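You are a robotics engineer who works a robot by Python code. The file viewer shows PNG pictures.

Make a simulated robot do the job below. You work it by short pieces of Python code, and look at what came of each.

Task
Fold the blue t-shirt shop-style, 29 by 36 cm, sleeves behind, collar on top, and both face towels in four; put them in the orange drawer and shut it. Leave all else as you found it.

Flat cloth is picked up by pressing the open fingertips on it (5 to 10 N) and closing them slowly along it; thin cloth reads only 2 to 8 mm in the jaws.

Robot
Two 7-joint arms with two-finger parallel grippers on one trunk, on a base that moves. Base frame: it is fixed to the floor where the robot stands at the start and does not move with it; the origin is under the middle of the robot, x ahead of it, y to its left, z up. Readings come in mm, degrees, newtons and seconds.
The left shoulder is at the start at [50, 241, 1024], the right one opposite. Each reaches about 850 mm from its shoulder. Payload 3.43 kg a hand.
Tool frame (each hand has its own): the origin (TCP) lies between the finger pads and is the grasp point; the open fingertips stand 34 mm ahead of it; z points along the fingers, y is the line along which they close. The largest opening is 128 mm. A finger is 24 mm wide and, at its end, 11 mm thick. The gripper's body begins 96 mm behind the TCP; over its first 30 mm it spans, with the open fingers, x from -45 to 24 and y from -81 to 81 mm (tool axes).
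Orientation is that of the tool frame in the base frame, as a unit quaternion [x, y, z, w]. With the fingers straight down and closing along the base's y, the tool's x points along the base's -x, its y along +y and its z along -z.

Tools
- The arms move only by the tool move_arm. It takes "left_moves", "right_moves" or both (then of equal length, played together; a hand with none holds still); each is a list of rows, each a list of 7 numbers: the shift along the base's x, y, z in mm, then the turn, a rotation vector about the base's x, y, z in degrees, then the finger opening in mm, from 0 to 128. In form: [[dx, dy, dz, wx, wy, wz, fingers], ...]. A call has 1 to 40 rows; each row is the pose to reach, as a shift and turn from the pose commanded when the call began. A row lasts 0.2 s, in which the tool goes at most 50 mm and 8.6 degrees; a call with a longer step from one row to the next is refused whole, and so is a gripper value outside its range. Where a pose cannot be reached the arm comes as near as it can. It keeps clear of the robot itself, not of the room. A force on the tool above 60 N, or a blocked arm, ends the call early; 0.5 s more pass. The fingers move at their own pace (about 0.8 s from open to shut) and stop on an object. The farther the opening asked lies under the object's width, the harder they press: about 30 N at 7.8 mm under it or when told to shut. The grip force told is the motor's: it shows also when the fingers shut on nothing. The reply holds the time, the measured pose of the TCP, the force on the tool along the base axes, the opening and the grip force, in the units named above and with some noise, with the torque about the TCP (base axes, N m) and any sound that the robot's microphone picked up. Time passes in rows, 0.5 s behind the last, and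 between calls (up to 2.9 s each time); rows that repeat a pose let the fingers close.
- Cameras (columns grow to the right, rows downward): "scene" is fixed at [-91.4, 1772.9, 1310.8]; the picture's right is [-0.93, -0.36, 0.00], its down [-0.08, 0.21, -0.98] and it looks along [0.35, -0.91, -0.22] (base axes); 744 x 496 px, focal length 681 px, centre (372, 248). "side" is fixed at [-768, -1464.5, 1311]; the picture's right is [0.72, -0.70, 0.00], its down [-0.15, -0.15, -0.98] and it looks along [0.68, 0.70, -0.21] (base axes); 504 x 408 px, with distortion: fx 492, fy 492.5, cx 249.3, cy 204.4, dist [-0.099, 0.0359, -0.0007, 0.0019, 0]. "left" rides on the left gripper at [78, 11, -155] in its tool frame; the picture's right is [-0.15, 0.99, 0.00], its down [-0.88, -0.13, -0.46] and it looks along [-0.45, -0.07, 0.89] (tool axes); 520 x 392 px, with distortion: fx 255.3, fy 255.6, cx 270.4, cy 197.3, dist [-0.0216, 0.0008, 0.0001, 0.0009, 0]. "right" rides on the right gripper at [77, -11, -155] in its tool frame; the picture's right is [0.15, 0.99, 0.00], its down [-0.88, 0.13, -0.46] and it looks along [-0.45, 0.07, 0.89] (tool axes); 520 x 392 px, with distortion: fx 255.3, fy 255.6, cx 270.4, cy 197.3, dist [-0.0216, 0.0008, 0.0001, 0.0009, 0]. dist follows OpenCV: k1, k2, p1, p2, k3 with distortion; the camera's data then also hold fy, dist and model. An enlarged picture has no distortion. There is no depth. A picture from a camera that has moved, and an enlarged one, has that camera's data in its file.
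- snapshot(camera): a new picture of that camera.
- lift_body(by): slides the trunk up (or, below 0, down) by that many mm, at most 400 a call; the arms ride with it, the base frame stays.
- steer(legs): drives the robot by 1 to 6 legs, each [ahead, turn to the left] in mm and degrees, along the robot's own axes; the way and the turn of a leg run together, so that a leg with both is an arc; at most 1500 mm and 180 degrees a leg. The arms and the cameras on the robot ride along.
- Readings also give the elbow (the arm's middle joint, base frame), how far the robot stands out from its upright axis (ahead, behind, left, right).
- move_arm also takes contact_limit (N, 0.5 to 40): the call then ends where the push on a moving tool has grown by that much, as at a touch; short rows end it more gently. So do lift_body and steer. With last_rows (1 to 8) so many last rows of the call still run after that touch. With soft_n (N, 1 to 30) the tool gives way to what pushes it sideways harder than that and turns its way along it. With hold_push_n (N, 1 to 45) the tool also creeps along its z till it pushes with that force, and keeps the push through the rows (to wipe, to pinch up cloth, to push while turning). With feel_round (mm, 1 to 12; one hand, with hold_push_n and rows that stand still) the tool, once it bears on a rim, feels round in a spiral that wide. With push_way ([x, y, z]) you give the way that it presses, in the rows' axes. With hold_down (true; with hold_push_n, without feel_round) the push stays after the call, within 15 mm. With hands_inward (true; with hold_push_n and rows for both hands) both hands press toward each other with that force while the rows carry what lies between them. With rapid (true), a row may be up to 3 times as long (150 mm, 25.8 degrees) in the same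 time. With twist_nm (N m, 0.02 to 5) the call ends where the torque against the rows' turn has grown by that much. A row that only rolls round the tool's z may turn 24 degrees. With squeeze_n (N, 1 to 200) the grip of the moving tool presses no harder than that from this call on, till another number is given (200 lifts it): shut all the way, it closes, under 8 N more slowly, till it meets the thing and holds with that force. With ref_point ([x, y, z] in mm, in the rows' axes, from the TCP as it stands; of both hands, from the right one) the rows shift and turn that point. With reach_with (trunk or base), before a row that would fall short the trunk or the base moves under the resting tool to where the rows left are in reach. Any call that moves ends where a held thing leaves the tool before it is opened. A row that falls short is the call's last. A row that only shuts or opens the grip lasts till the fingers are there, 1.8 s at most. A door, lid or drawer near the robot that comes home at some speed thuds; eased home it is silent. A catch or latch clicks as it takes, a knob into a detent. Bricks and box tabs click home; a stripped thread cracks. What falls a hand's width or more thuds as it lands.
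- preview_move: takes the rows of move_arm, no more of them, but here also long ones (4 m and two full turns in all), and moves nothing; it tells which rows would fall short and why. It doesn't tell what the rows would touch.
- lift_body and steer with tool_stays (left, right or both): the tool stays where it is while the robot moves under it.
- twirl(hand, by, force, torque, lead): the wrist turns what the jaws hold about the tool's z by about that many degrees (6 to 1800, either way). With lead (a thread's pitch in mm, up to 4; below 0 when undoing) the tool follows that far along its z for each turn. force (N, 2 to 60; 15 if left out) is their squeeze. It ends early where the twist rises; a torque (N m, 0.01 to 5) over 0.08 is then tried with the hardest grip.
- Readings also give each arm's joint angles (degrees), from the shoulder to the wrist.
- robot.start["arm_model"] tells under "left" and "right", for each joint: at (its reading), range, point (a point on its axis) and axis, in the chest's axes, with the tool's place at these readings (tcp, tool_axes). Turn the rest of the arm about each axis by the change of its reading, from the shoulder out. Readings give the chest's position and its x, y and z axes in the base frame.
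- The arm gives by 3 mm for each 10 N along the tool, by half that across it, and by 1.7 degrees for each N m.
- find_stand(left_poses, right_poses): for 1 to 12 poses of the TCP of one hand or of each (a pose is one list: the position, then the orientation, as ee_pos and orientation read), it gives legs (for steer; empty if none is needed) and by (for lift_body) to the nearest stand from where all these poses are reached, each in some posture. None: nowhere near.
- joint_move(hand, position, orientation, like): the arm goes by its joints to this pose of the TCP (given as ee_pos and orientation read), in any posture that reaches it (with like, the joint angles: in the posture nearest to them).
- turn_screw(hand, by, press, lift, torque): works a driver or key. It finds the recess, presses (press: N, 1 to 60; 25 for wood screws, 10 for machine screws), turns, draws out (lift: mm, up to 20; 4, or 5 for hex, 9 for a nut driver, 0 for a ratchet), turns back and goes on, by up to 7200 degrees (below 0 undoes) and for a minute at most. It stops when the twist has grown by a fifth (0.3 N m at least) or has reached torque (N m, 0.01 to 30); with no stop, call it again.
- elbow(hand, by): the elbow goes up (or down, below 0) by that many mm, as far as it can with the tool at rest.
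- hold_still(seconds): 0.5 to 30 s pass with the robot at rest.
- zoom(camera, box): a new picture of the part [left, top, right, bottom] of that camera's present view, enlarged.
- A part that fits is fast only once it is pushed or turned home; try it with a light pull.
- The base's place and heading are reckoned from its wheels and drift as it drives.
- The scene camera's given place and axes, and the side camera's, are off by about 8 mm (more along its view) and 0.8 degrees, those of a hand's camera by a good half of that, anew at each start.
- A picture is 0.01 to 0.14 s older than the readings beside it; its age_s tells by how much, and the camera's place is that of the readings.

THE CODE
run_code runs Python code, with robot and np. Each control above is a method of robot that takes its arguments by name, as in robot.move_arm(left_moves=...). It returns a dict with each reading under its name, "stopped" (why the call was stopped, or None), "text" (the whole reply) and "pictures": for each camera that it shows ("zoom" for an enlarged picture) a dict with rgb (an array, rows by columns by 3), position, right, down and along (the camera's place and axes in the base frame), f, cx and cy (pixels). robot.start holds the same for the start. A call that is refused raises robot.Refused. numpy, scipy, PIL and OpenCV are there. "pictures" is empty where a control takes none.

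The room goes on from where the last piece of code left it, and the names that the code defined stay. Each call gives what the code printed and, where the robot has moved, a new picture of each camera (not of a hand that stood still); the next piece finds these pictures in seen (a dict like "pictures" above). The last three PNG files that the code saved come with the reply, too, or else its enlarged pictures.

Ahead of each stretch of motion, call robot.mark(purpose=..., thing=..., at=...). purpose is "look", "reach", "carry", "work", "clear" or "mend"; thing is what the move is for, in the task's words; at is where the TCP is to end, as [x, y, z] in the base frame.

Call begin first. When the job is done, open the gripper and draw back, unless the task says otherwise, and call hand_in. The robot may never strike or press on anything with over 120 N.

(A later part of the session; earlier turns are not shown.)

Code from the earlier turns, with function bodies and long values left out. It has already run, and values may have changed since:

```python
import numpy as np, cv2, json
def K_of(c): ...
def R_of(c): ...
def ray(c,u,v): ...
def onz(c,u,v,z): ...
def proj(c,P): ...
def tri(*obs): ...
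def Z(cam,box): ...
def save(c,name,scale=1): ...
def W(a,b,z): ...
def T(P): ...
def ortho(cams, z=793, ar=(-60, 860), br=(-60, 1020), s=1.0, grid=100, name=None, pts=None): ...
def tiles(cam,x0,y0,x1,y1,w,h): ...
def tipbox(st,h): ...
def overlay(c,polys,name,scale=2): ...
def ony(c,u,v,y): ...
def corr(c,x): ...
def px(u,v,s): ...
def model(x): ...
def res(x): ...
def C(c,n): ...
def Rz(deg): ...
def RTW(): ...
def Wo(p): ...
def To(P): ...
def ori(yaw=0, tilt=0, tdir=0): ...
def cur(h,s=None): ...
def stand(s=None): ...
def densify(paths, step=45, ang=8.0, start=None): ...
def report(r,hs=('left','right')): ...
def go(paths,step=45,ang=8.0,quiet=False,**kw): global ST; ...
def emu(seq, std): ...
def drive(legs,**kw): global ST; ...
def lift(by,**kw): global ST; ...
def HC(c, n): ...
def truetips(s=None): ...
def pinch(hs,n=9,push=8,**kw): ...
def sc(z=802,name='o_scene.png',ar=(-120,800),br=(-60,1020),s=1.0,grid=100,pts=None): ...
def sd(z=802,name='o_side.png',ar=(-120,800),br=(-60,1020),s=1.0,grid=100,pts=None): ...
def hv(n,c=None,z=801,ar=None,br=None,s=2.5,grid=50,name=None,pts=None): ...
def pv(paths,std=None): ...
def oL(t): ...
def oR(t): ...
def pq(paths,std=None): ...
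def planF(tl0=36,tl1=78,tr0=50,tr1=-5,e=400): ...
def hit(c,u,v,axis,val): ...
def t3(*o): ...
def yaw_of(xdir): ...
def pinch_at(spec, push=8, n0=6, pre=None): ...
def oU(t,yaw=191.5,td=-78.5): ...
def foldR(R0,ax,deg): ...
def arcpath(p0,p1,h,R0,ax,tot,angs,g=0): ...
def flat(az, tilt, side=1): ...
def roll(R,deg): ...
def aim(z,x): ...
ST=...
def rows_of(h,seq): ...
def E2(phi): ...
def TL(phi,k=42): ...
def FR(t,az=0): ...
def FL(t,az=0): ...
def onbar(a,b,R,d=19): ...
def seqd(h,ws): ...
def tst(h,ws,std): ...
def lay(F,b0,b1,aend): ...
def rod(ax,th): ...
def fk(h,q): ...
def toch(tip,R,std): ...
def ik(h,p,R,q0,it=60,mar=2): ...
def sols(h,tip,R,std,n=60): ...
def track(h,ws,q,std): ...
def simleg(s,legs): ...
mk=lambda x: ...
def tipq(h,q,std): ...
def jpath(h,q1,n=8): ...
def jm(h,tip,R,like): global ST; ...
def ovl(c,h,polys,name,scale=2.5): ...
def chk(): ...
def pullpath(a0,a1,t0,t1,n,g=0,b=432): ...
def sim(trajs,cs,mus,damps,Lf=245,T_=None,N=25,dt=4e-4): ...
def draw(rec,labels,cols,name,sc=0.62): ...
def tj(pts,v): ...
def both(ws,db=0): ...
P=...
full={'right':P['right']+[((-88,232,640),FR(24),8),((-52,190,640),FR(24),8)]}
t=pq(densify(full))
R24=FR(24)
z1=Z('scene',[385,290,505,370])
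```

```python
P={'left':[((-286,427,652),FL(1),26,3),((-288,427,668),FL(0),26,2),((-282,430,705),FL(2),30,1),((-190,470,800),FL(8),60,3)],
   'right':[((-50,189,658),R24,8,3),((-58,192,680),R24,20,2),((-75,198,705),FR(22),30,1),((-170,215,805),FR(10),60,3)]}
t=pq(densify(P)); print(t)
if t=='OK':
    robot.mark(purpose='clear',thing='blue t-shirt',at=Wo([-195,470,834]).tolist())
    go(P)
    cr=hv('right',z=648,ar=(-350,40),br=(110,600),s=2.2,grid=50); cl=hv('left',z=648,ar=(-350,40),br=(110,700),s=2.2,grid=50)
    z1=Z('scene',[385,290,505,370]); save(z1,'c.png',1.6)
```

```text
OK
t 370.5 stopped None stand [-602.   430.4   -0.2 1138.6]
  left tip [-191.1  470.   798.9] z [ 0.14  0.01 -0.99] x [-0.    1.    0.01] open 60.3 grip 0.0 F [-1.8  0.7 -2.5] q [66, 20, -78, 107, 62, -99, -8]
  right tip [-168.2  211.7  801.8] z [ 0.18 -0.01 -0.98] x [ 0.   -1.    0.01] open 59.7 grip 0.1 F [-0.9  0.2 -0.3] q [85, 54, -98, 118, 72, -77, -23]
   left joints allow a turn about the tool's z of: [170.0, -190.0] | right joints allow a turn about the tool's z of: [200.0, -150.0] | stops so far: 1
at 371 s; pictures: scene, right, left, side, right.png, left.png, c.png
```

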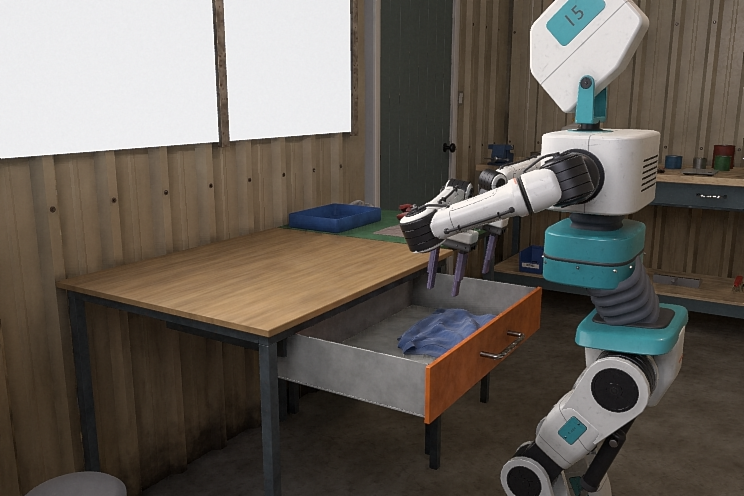

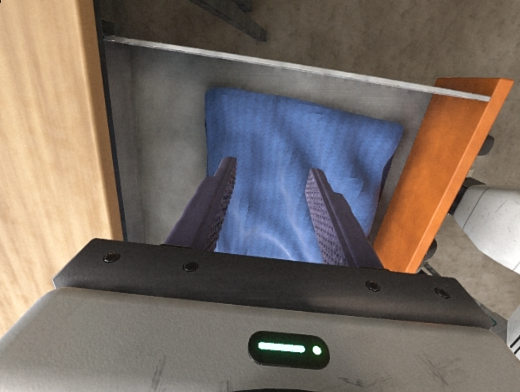

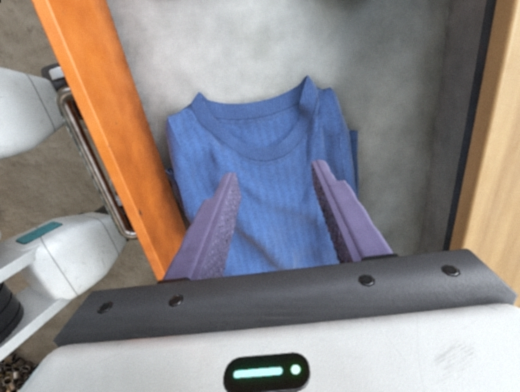

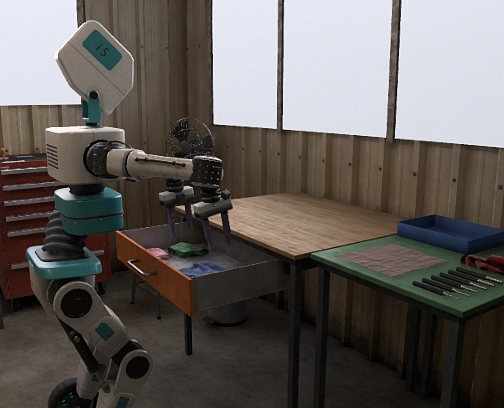

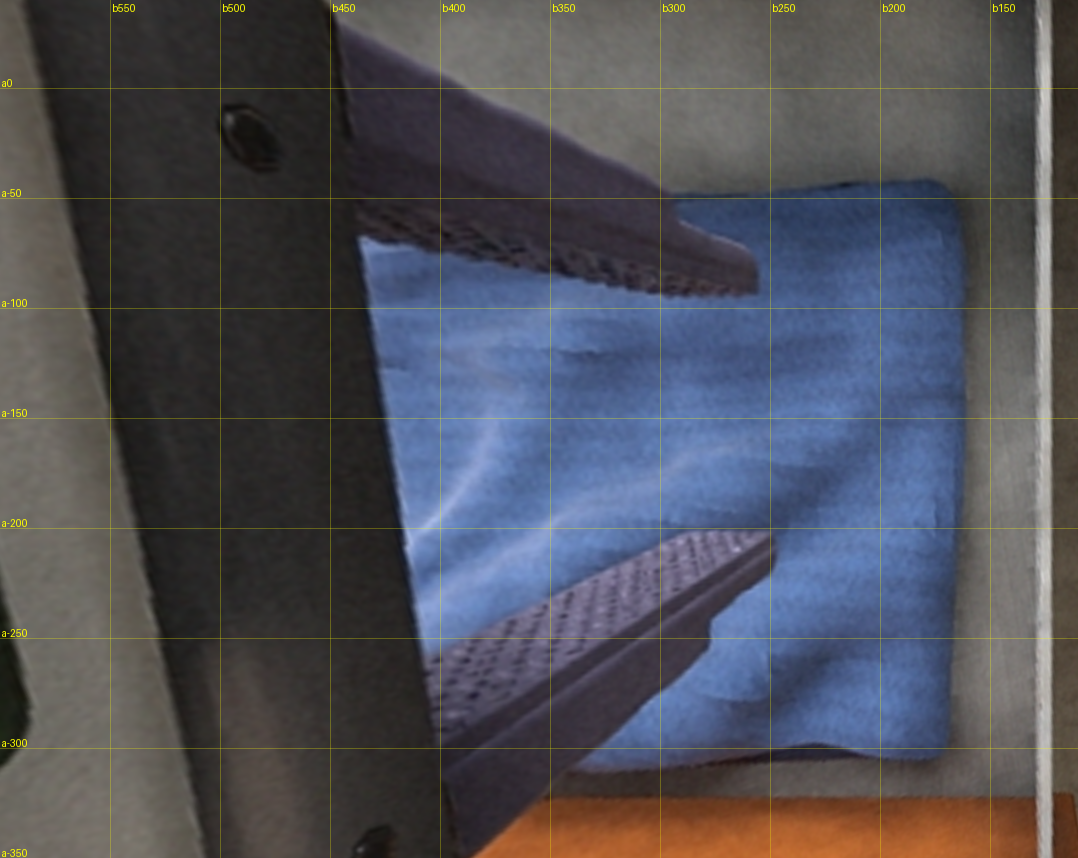

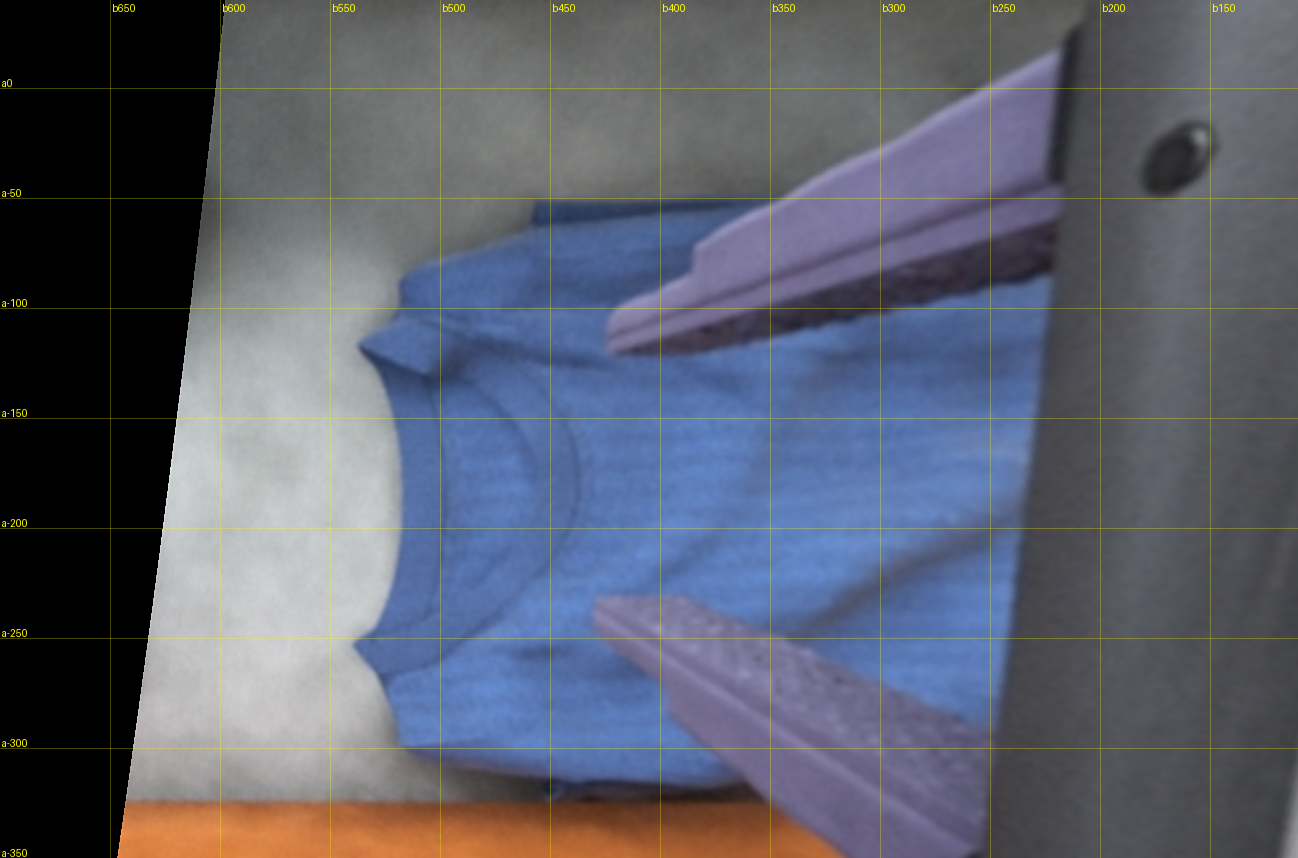

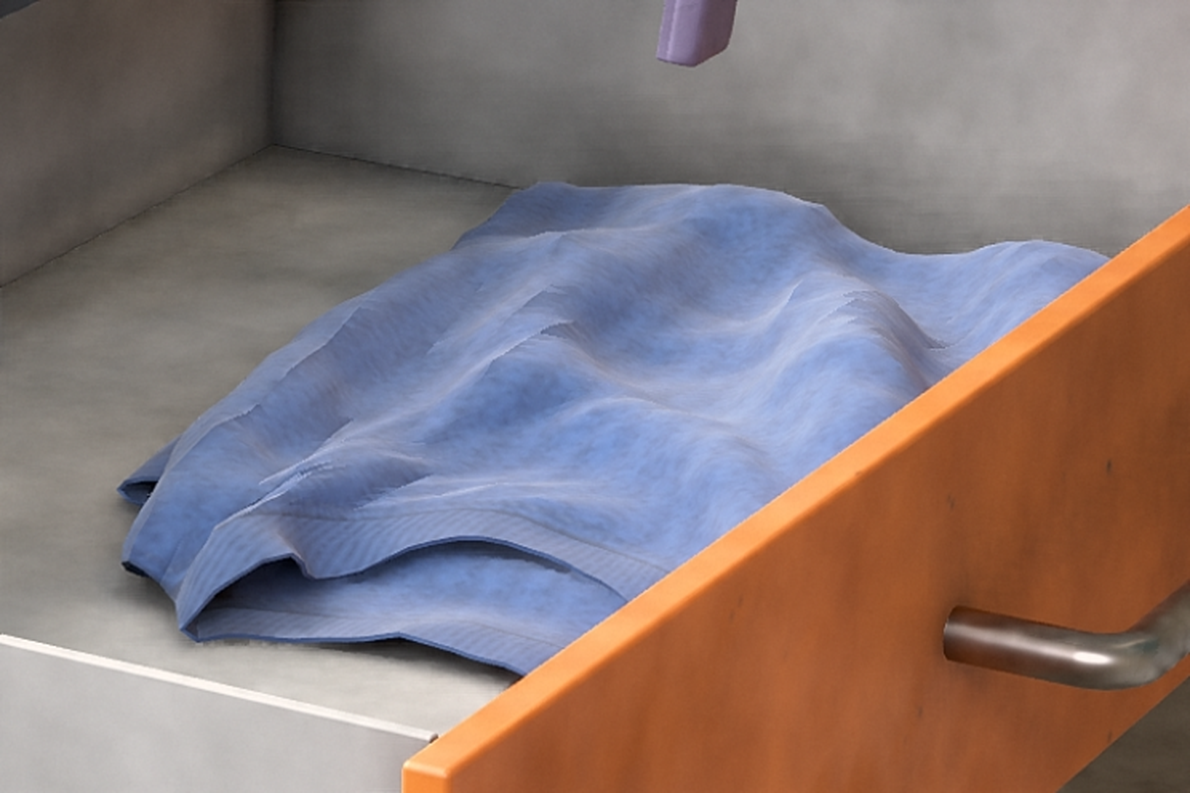

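```python
zr=Z('right',[180,60,440,280]); zl=Z('left',[140,50,400,280]); z2=Z('side',[135,230,245,295])
save(zr,'a.png',2); save(zl,'b.png',2); save(z2,'c.png',2.2)
```

```text
at 371 s; pictures: a.png, b.png, c.png
```

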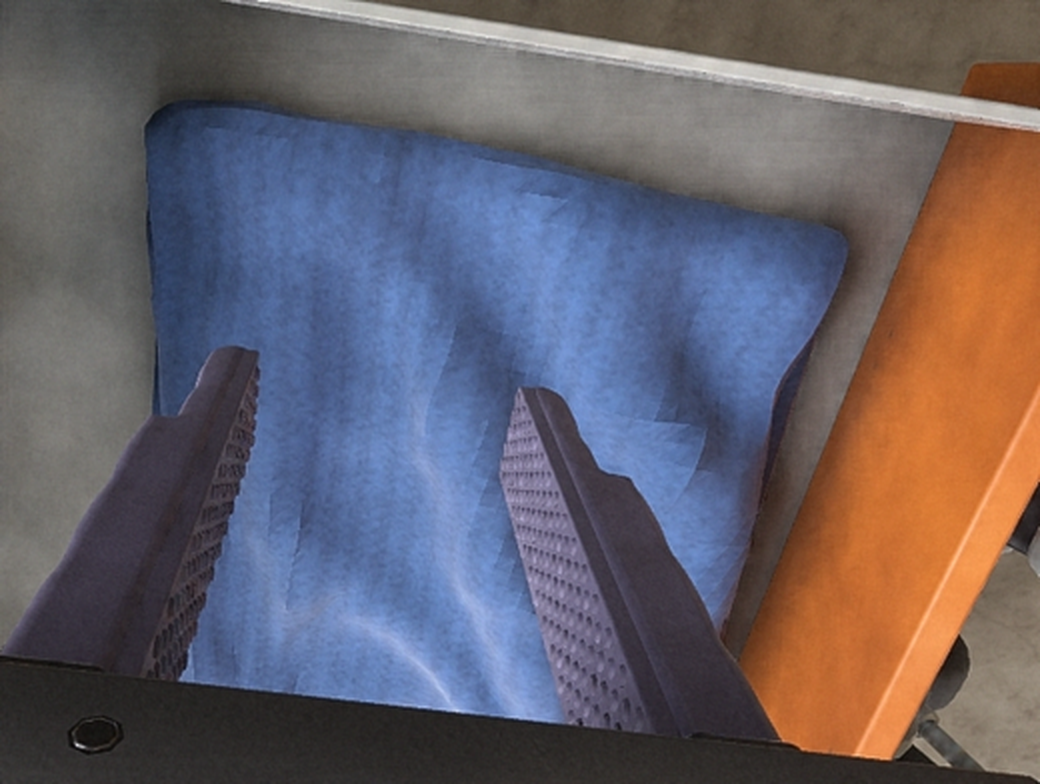

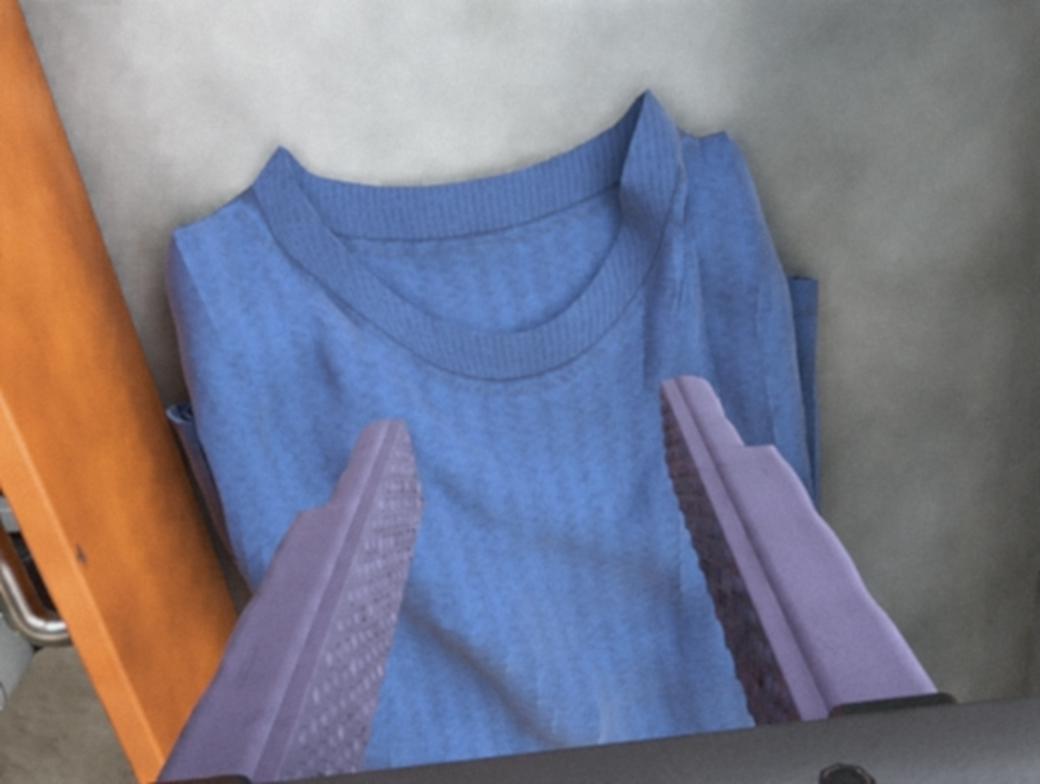

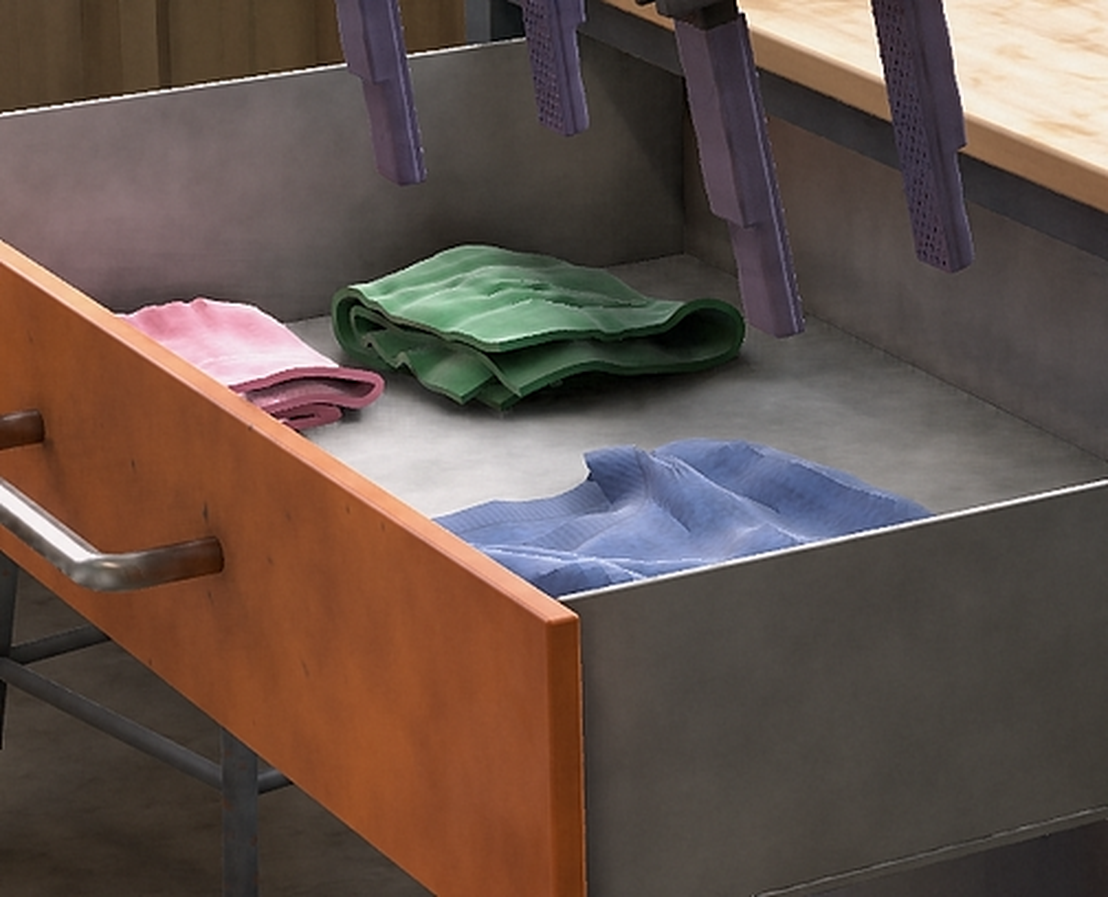

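```python
ZR=HC(zr,'right'); ZL=HC(zl,'left'); ZS=C(z1,'scene'); ZD=C(z2,'side')
pts={}
for nm,c_,(u,v),z in [('crease far',ZR,(147,125),642),('crease near',ZR,(848,240),642),('crease mid',ZR,(500,148),645),('far mid',ZR,(155,400),636),('near mid',ZR,(765,500),636),('wall',ZR,(850,380),627),
                      ('hem far',ZL,(817,280),634),('hem near',ZL,(168,408),634),('tip far',ZL,(648,90),634),('tip near',ZL,(282,147),634),('sh far',ZL,(725,131),636),('sh near',ZL,(175,232),640),('neck',ZL,(440,186),634),('wall',ZL,(130,350),627)]:
    pts[nm]=hit(c_,*px(u,v,2),2,z); print(nm,pts[nm])
print('hump near',t3((ZR,*px(703,428,2)),(ZS,*px(853,293,1.6))))
print('hump mid',t3((ZR,*px(272,540,2)),(ZS,*px(555,288,1.6))))
print('crease hump',[hit(ZS,*px(720,184,1.6),1,b) for b in (175,190,210)])
print('collar tip far',t3((ZL,*px(648,90,2)),(ZS,*px(190,640,1.6))))
print('hem far',t3((ZL,*px(817,280,2)),(ZS,*px(118,490,1.6))))
print('green top',[hit(ZD,*px(470,245,2.2),1,b) for b in (750,765)],'green loop',hit(ZD,*px(712,298,2.2),1,650),'green corner',hit(ZD,*px(492,342,2.2),1,632),'low corners',hit(ZD,*px(462,403,2.2),2,631),hit(ZD,*px(500,408,2.2),2,630),hit(ZD,*px(520,395,2.2),2,636))
print('pink top',hit(ZD,*px(200,298,2.2),1,785))
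```

```text
crease far [-39.8 176.1 642. ]
crease near [-305.6  172.6  642. ]
crease mid [-176.4  162.1  645. ]
far mid [-45.  292.4 636. ]
near mid [-313.2  280.4  636. ]
wall [-330.5  226.2  627. ]
hem far [-44.2 450.7 634. ]
hem near [-327.3  447.7  634. ]
tip far [-112.4  536.5  634. ]
tip near [-254.1  538.6  634. ]
sh far [-83.2 517.2 636. ]
sh near [-300.5  516.1  640. ]
neck [-198.2  515.3  634. ]
wall [-336.3  472.8  627. ]
hump near (array([-231.8,  260.1,  669.7]), [42.6, 42.6])
hump mid (array([-117. ,  328.8,  670.1]), [3.6, 3.6])
crease hump [array([-102.6,  175. ,  656.4]), array([-109.4,  190. ,  661.6]), array([-118.5,  210. ,  668.6])]
collar tip far (array([-112.2,  535.5,  626.9]), [1.8, 1.8])
hem far (array([-41.8, 449.1, 628.5]), [0.1, 0.1])
green top [array([-67.1, 750. , 673. ]), array([-60.1, 765. , 668.3])] green loop [  5.5 650.  660.2] green corner [-113.8  632.   664.8] low corners [-117.9  656.1  631. ] [-105.7  643.   630. ] [-98.2 638.  636. ]
pink top [-186.6  785.   658.9]
at 371 s; pictures: none, as the robot has not moved
```

```python
Rp=ori(0,20,0)
P={'left':[((-150,620,790),ori(45,14,0),64),((-78,712,715),Rp,64)]}
full={'left':P['left']+[((-62,712,642),Rp,64)]}
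t=pq(densify(full)); print(t, Rp[:,0].round(2))
if t=='OK':
    robot.mark(purpose='mend',thing='green face towel (pat flat)',at=Wo([-74,712,675]).tolist())
    go(P)
    cl=hv('left',z=650,ar=(-350,60),br=(560,860),s=2.4,grid=25); save(cl,'a.png',2)
```

```text
OK [-0.94  0.   -0.34]
t 375.8 stopped None stand [-602.1  430.4   -0.2 1139.6]
  left tip [-77.4 712.1 715.2] z [ 0.35  0.01 -0.94] x [-0.94  0.   -0.35] open 63.3 grip 0.0 F [ 0.1  2.4 -1. ] q [42, 50, -57, 100, 46, -74, 44]
   left joints allow a turn about the tool's z of: [230.0, -190.0] | stops so far: 1
at 376 s; pictures: scene, left, side, left.png, a.png
```

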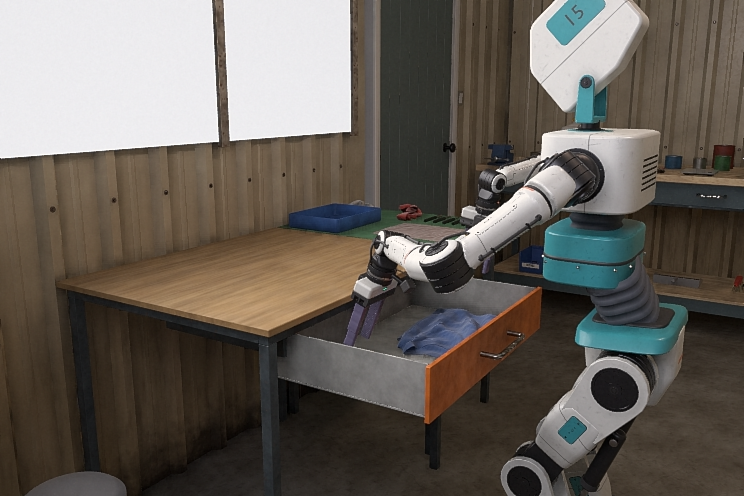

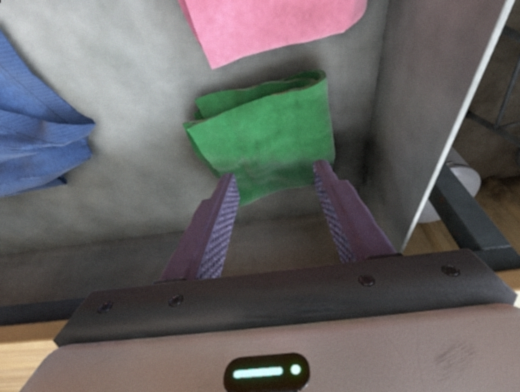

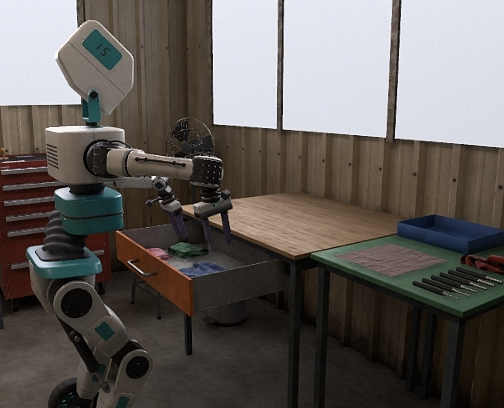

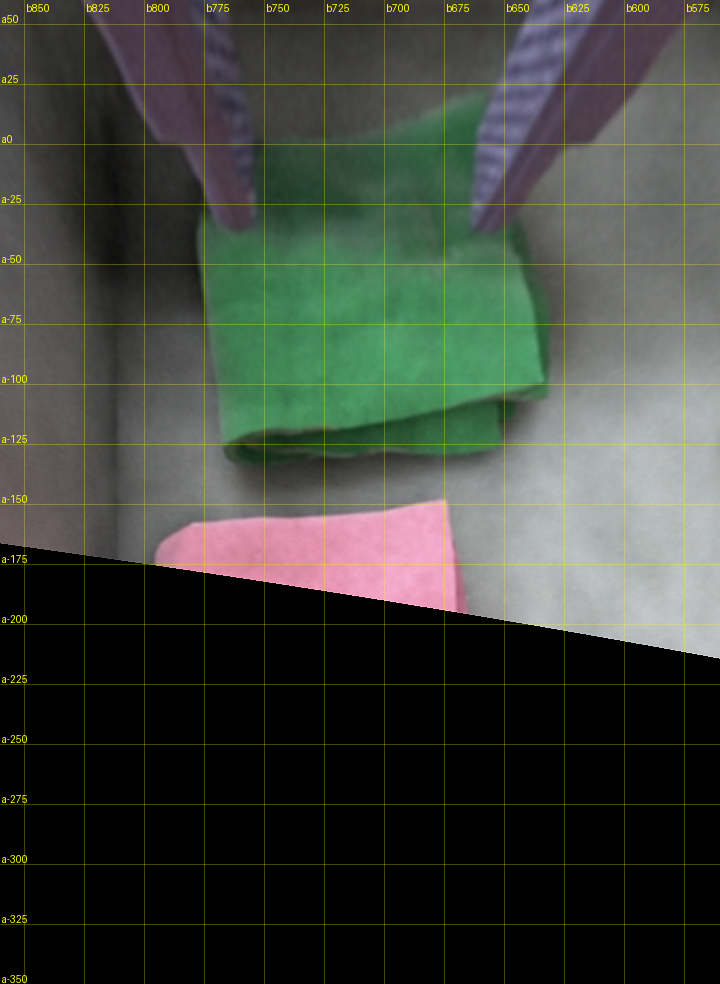

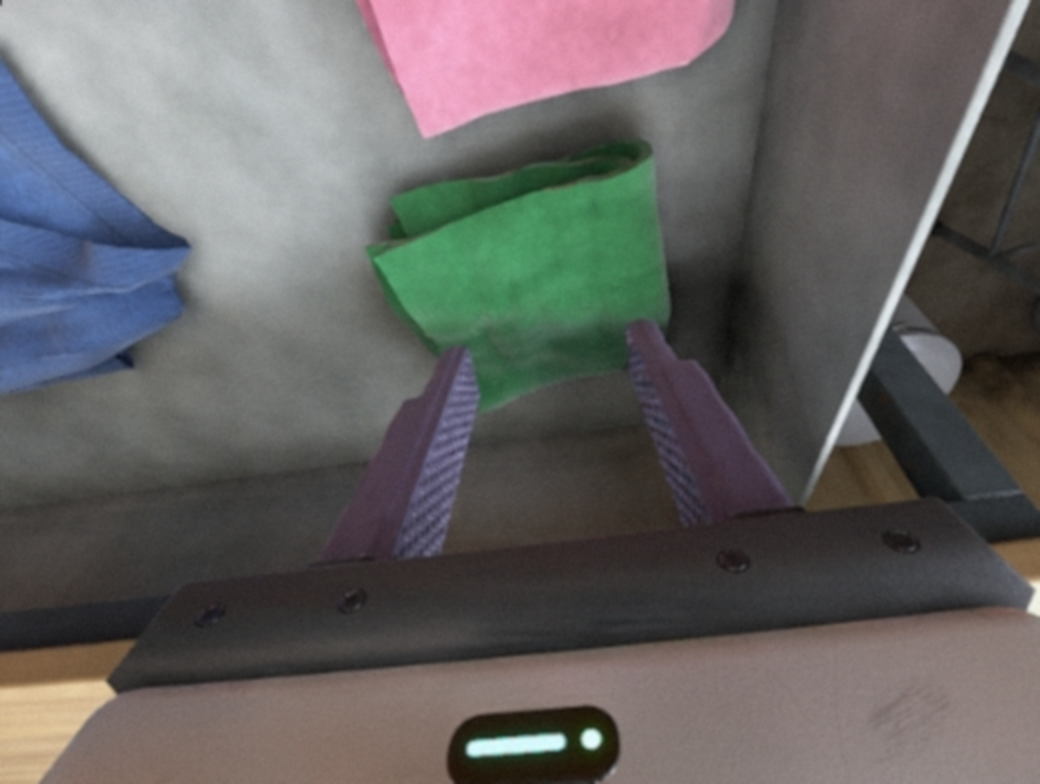

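```python
print(To(ST['left_elbow']))
go({'left':[((-62,710,652),Rp,64,4)]})
go({'left':[((-62,710,652),Rp,64,6)]},hold_push_n=6,push_way=[0,0,-1])
z2=Z('side',[135,230,245,295]); save(z2,'b.png',2.2)
go({'left':[((-64,710,665),Rp,64,2),((-110,712,740),ori(0,14,0),64,3)]})
z2=Z('side',[135,230,245,295]); save(z2,'c.png',2.2)
cl=hv('left',z=650,ar=(-350,60),br=(560,860),s=2.4,grid=25)
```

```text
[-404.63  899.34  987.  ]
t 376.9 stopped None stand [-602.1  430.4   -0.2 1139.4]
  left tip [-62.1 709.2 652.8] z [ 0.34 -0.   -0.94] x [-0.94 -0.   -0.34] open 63.3 grip 0.0 F [-1.6  2.7  0.5] q [40, 44, -61, 88, 43, -65, 42]
   left joints allow a turn about the tool's z of: [250.0, -190.0] | stops so far: 1
t 378.4 stopped None stand [-602.1  430.4   -0.2 1139.4]
  left tip [-61.  709.3 648.9] z [ 0.34 -0.   -0.94] x [-0.94  0.   -0.34] open 63.3 grip 0.0 F [-2.9  2.8  5.9] q [40, 44, -61, 88, 43, -64, 42]
   left joints allow a turn about the tool's z of: [250.0, -190.0] | stops so far: 1
t 379.9 stopped None stand [-602.   430.3   -0.2 1139.3]
  left tip [-111.8  713.8  736.8] z [ 0.24  0.   -0.97] x [-0.97  0.   -0.24] open 63.3 grip 0.0 F [-0.4  2.4 -2.6] q [44, 52, -56, 104, 53, -82, 44]
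   left joints allow a turn about the tool's z of: [220.0, -190.0] | stops so far: 1
at 380 s; pictures: scene, left, side, b.png, c.png, left.png
```

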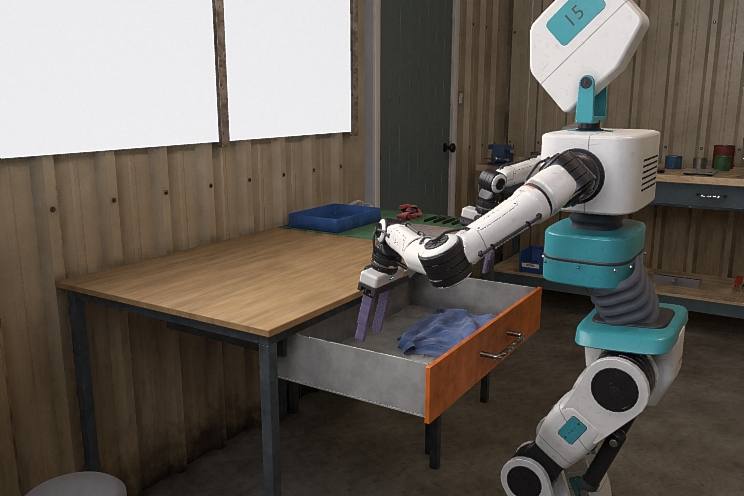

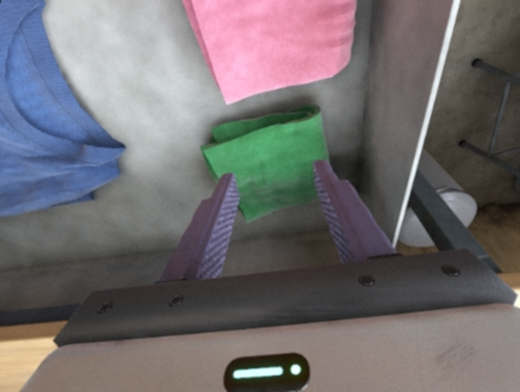

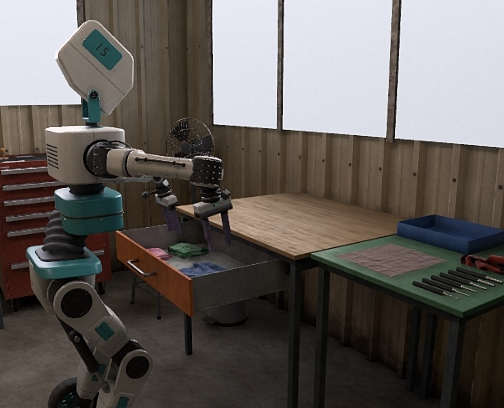

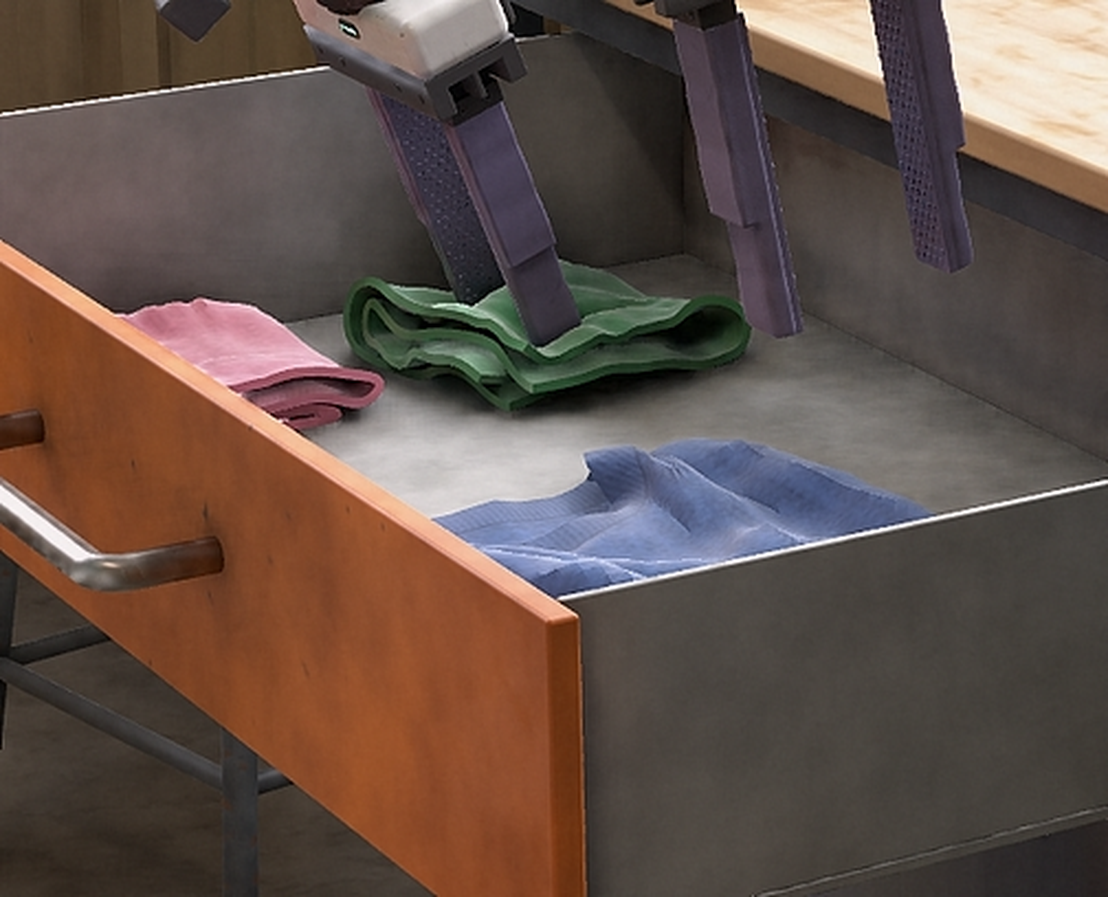

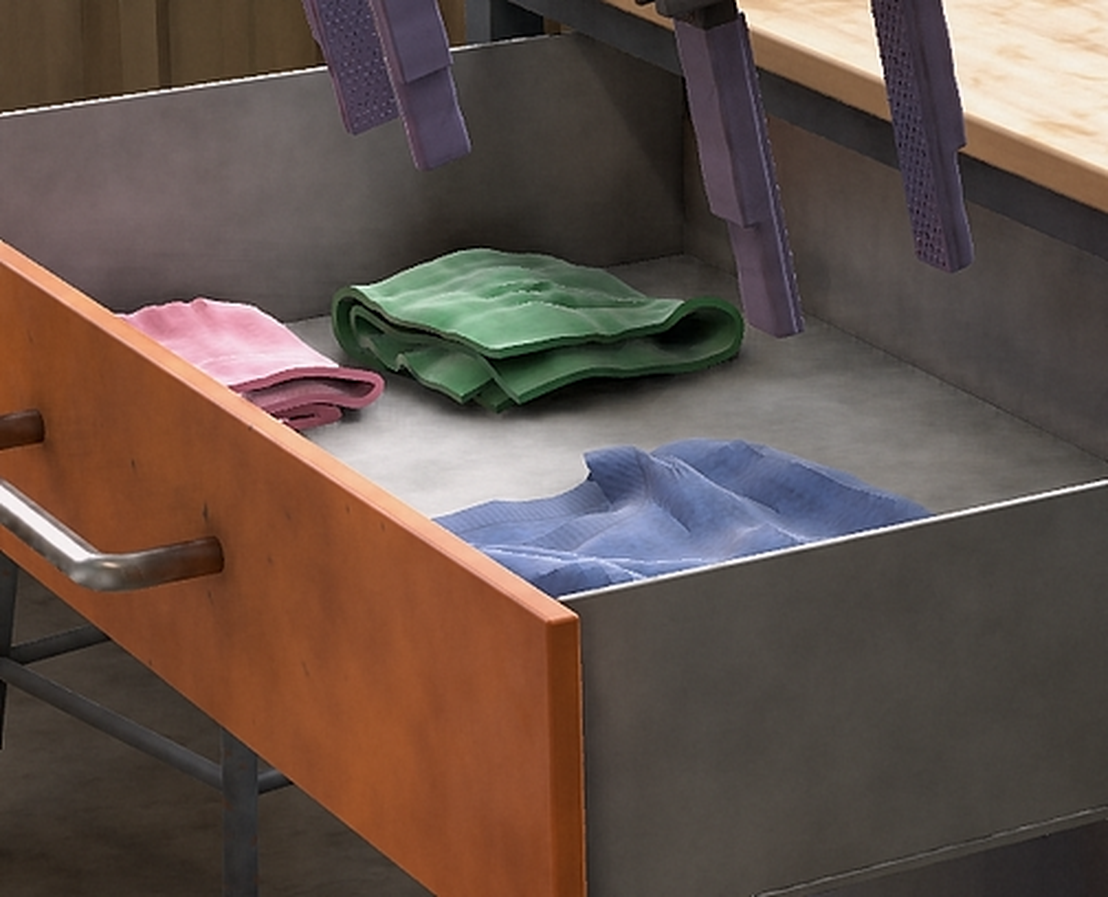

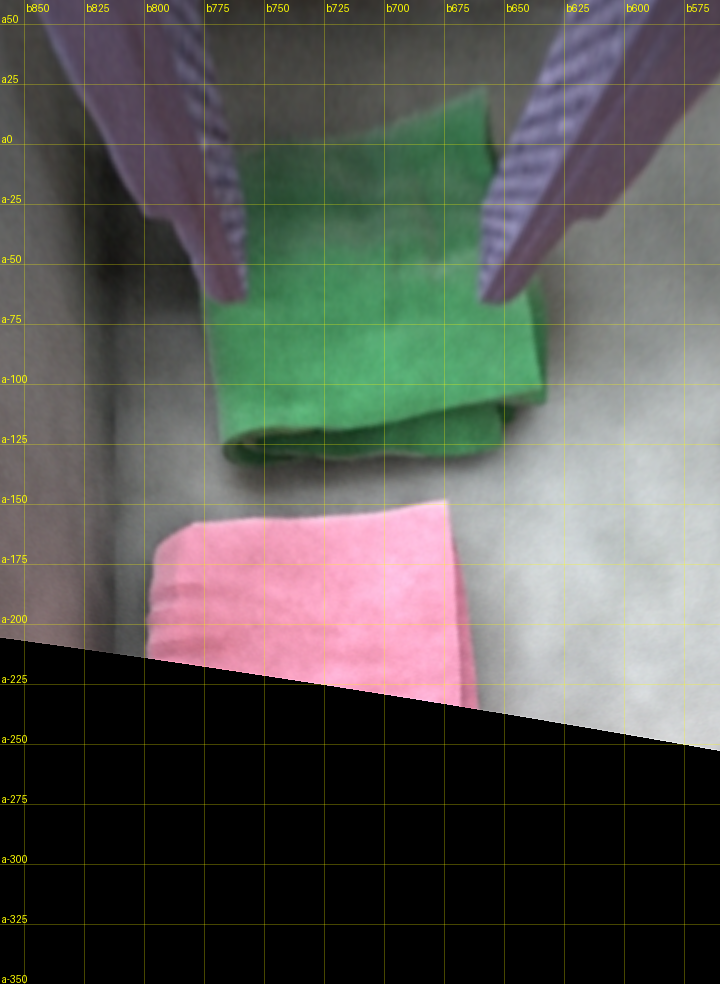

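```python
Rv=ori(0,3,0)
P={'left':[((-99,712,690),Rv,54,2),((-99,712,650),Rv,54,3)]}
print(pq(densify({'left':P['left']+[((-125,712,642),Rv,54)]})))
robot.mark(purpose='mend',thing='green face towel (draw flat)',at=Wo([-126,712,678]).tolist())
go(P)
go({'left':[((-99,712,650),Rv,54,5),((-125,712,650),Rv,54,5)]},hold_push_n=6,push_way=[0,0,-1])
z2=Z('side',[135,230,245,295]); save(z2,'b.png',2.2)
cl=hv('left',z=645,ar=(-250,60),br=(560,860),s=2.4,grid=25)
```

```text
OK
t 381.2 stopped None stand [-602.1  430.4   -0.2 1139.4]
  left tip [-98.  711.  650.3] z [ 0.05  0.   -1.  ] x [-1.    0.   -0.05] open 54.3 grip 0.0 F [-0.2  1.7  1. ] q [45, 39, -60, 79, 56, -80, 33]
   left joints allow a turn about the tool's z of: [210.0, -190.0] | stops so far: 1
t 383.7 stopped None stand [-602.   430.3   -0.2 1139.4]
  left tip [-123.3  712.   644.5] z [ 0.06 -0.   -1.  ] x [-1.    0.   -0.06] open 54.3 grip 0.1 F [1.9 2.3 4.3] q [42, 43, -59, 85, 55, -79, 36]
   left joints allow a turn about the tool's z of: [210.0, -190.0] | stops so far: 1
at 384 s; pictures: scene, left, side, b.png, left.png
```

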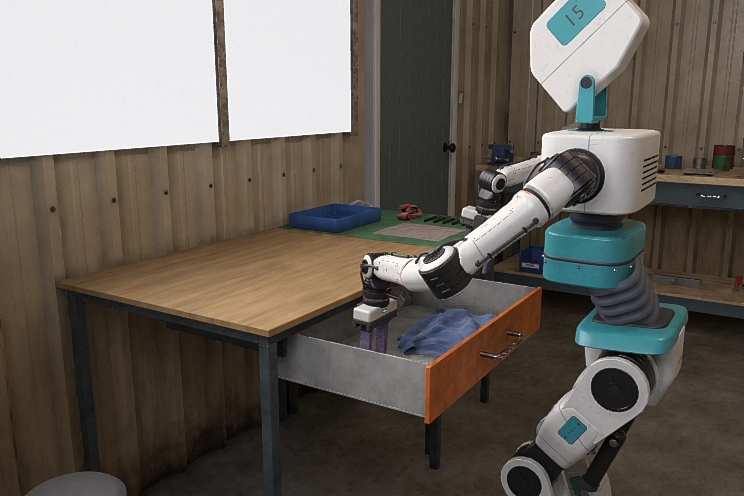

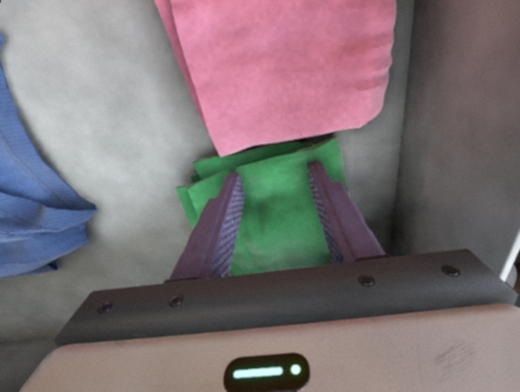

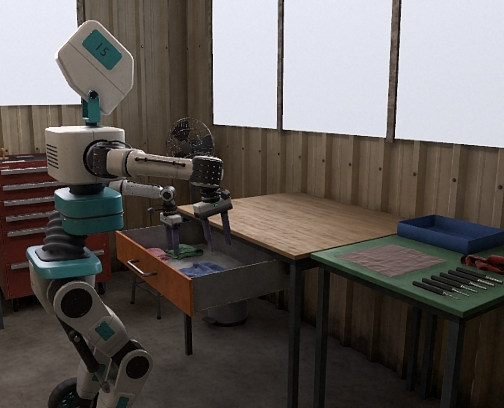

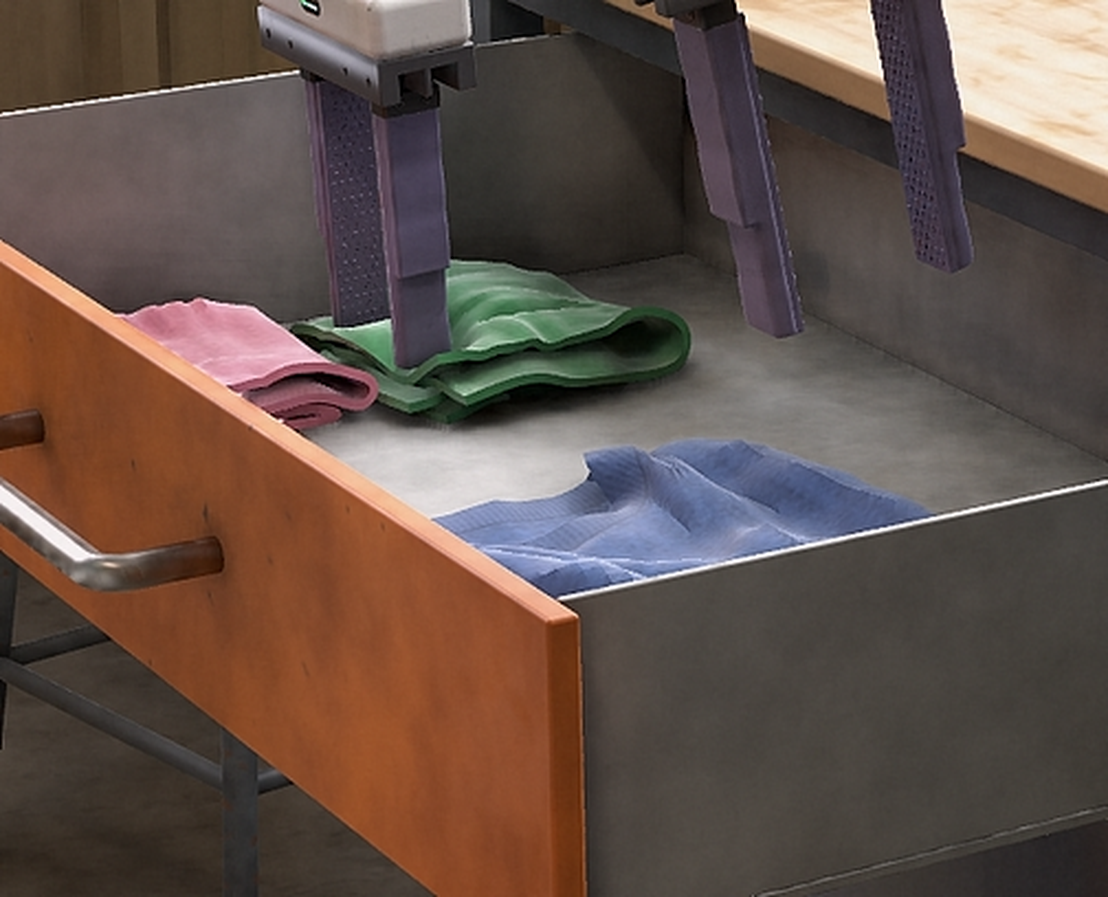

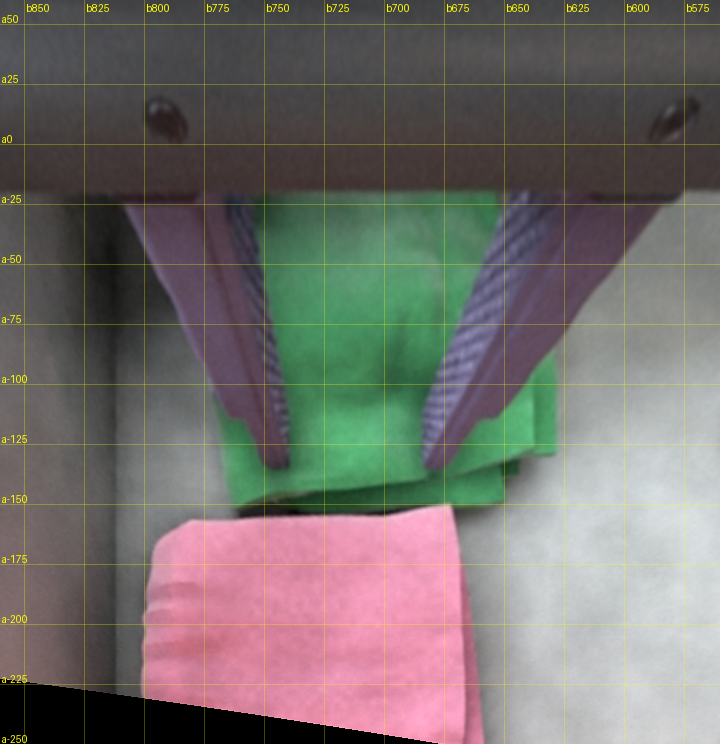

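```python
P={'left':[((-122,712,668),Rv,54,2),((-150,715,745),ori(0,14,0),70,3)]}
robot.mark(purpose='clear',thing='green face towel',at=Wo([-158,715,778]).tolist())
go(P)
def br8(c,name,scale=2,g=0.55):
    a=(255*(np.asarray(c['rgb'],float)/255)**g); save(a,name,scale)
z2=Z('side',[160,236,215,268]); br8(z2,'b.png',2.2)
zl=Z('left',[170,100,360,240]); br8(zl,'a.png',2)
cl=hv('left',z=650,ar=(-340,40),br=(560,860),s=2.4,grid=25)
```

```text
t 385.3 stopped None stand [-602.   430.3   -0.2 1139.3]
  left tip [-151.9  715.6  741.6] z [ 0.24  0.   -0.97] x [-0.97 -0.   -0.24] open 70.5 grip 0.0 F [ 0.6  2.  -2.2] q [39, 57, -54, 113, 53, -83, 48]
   left joints allow a turn about the tool's z of: [230.0, -190.0] | stops so far: 1
at 385 s; pictures: scene, left, side, b.png, a.png, left.png
```

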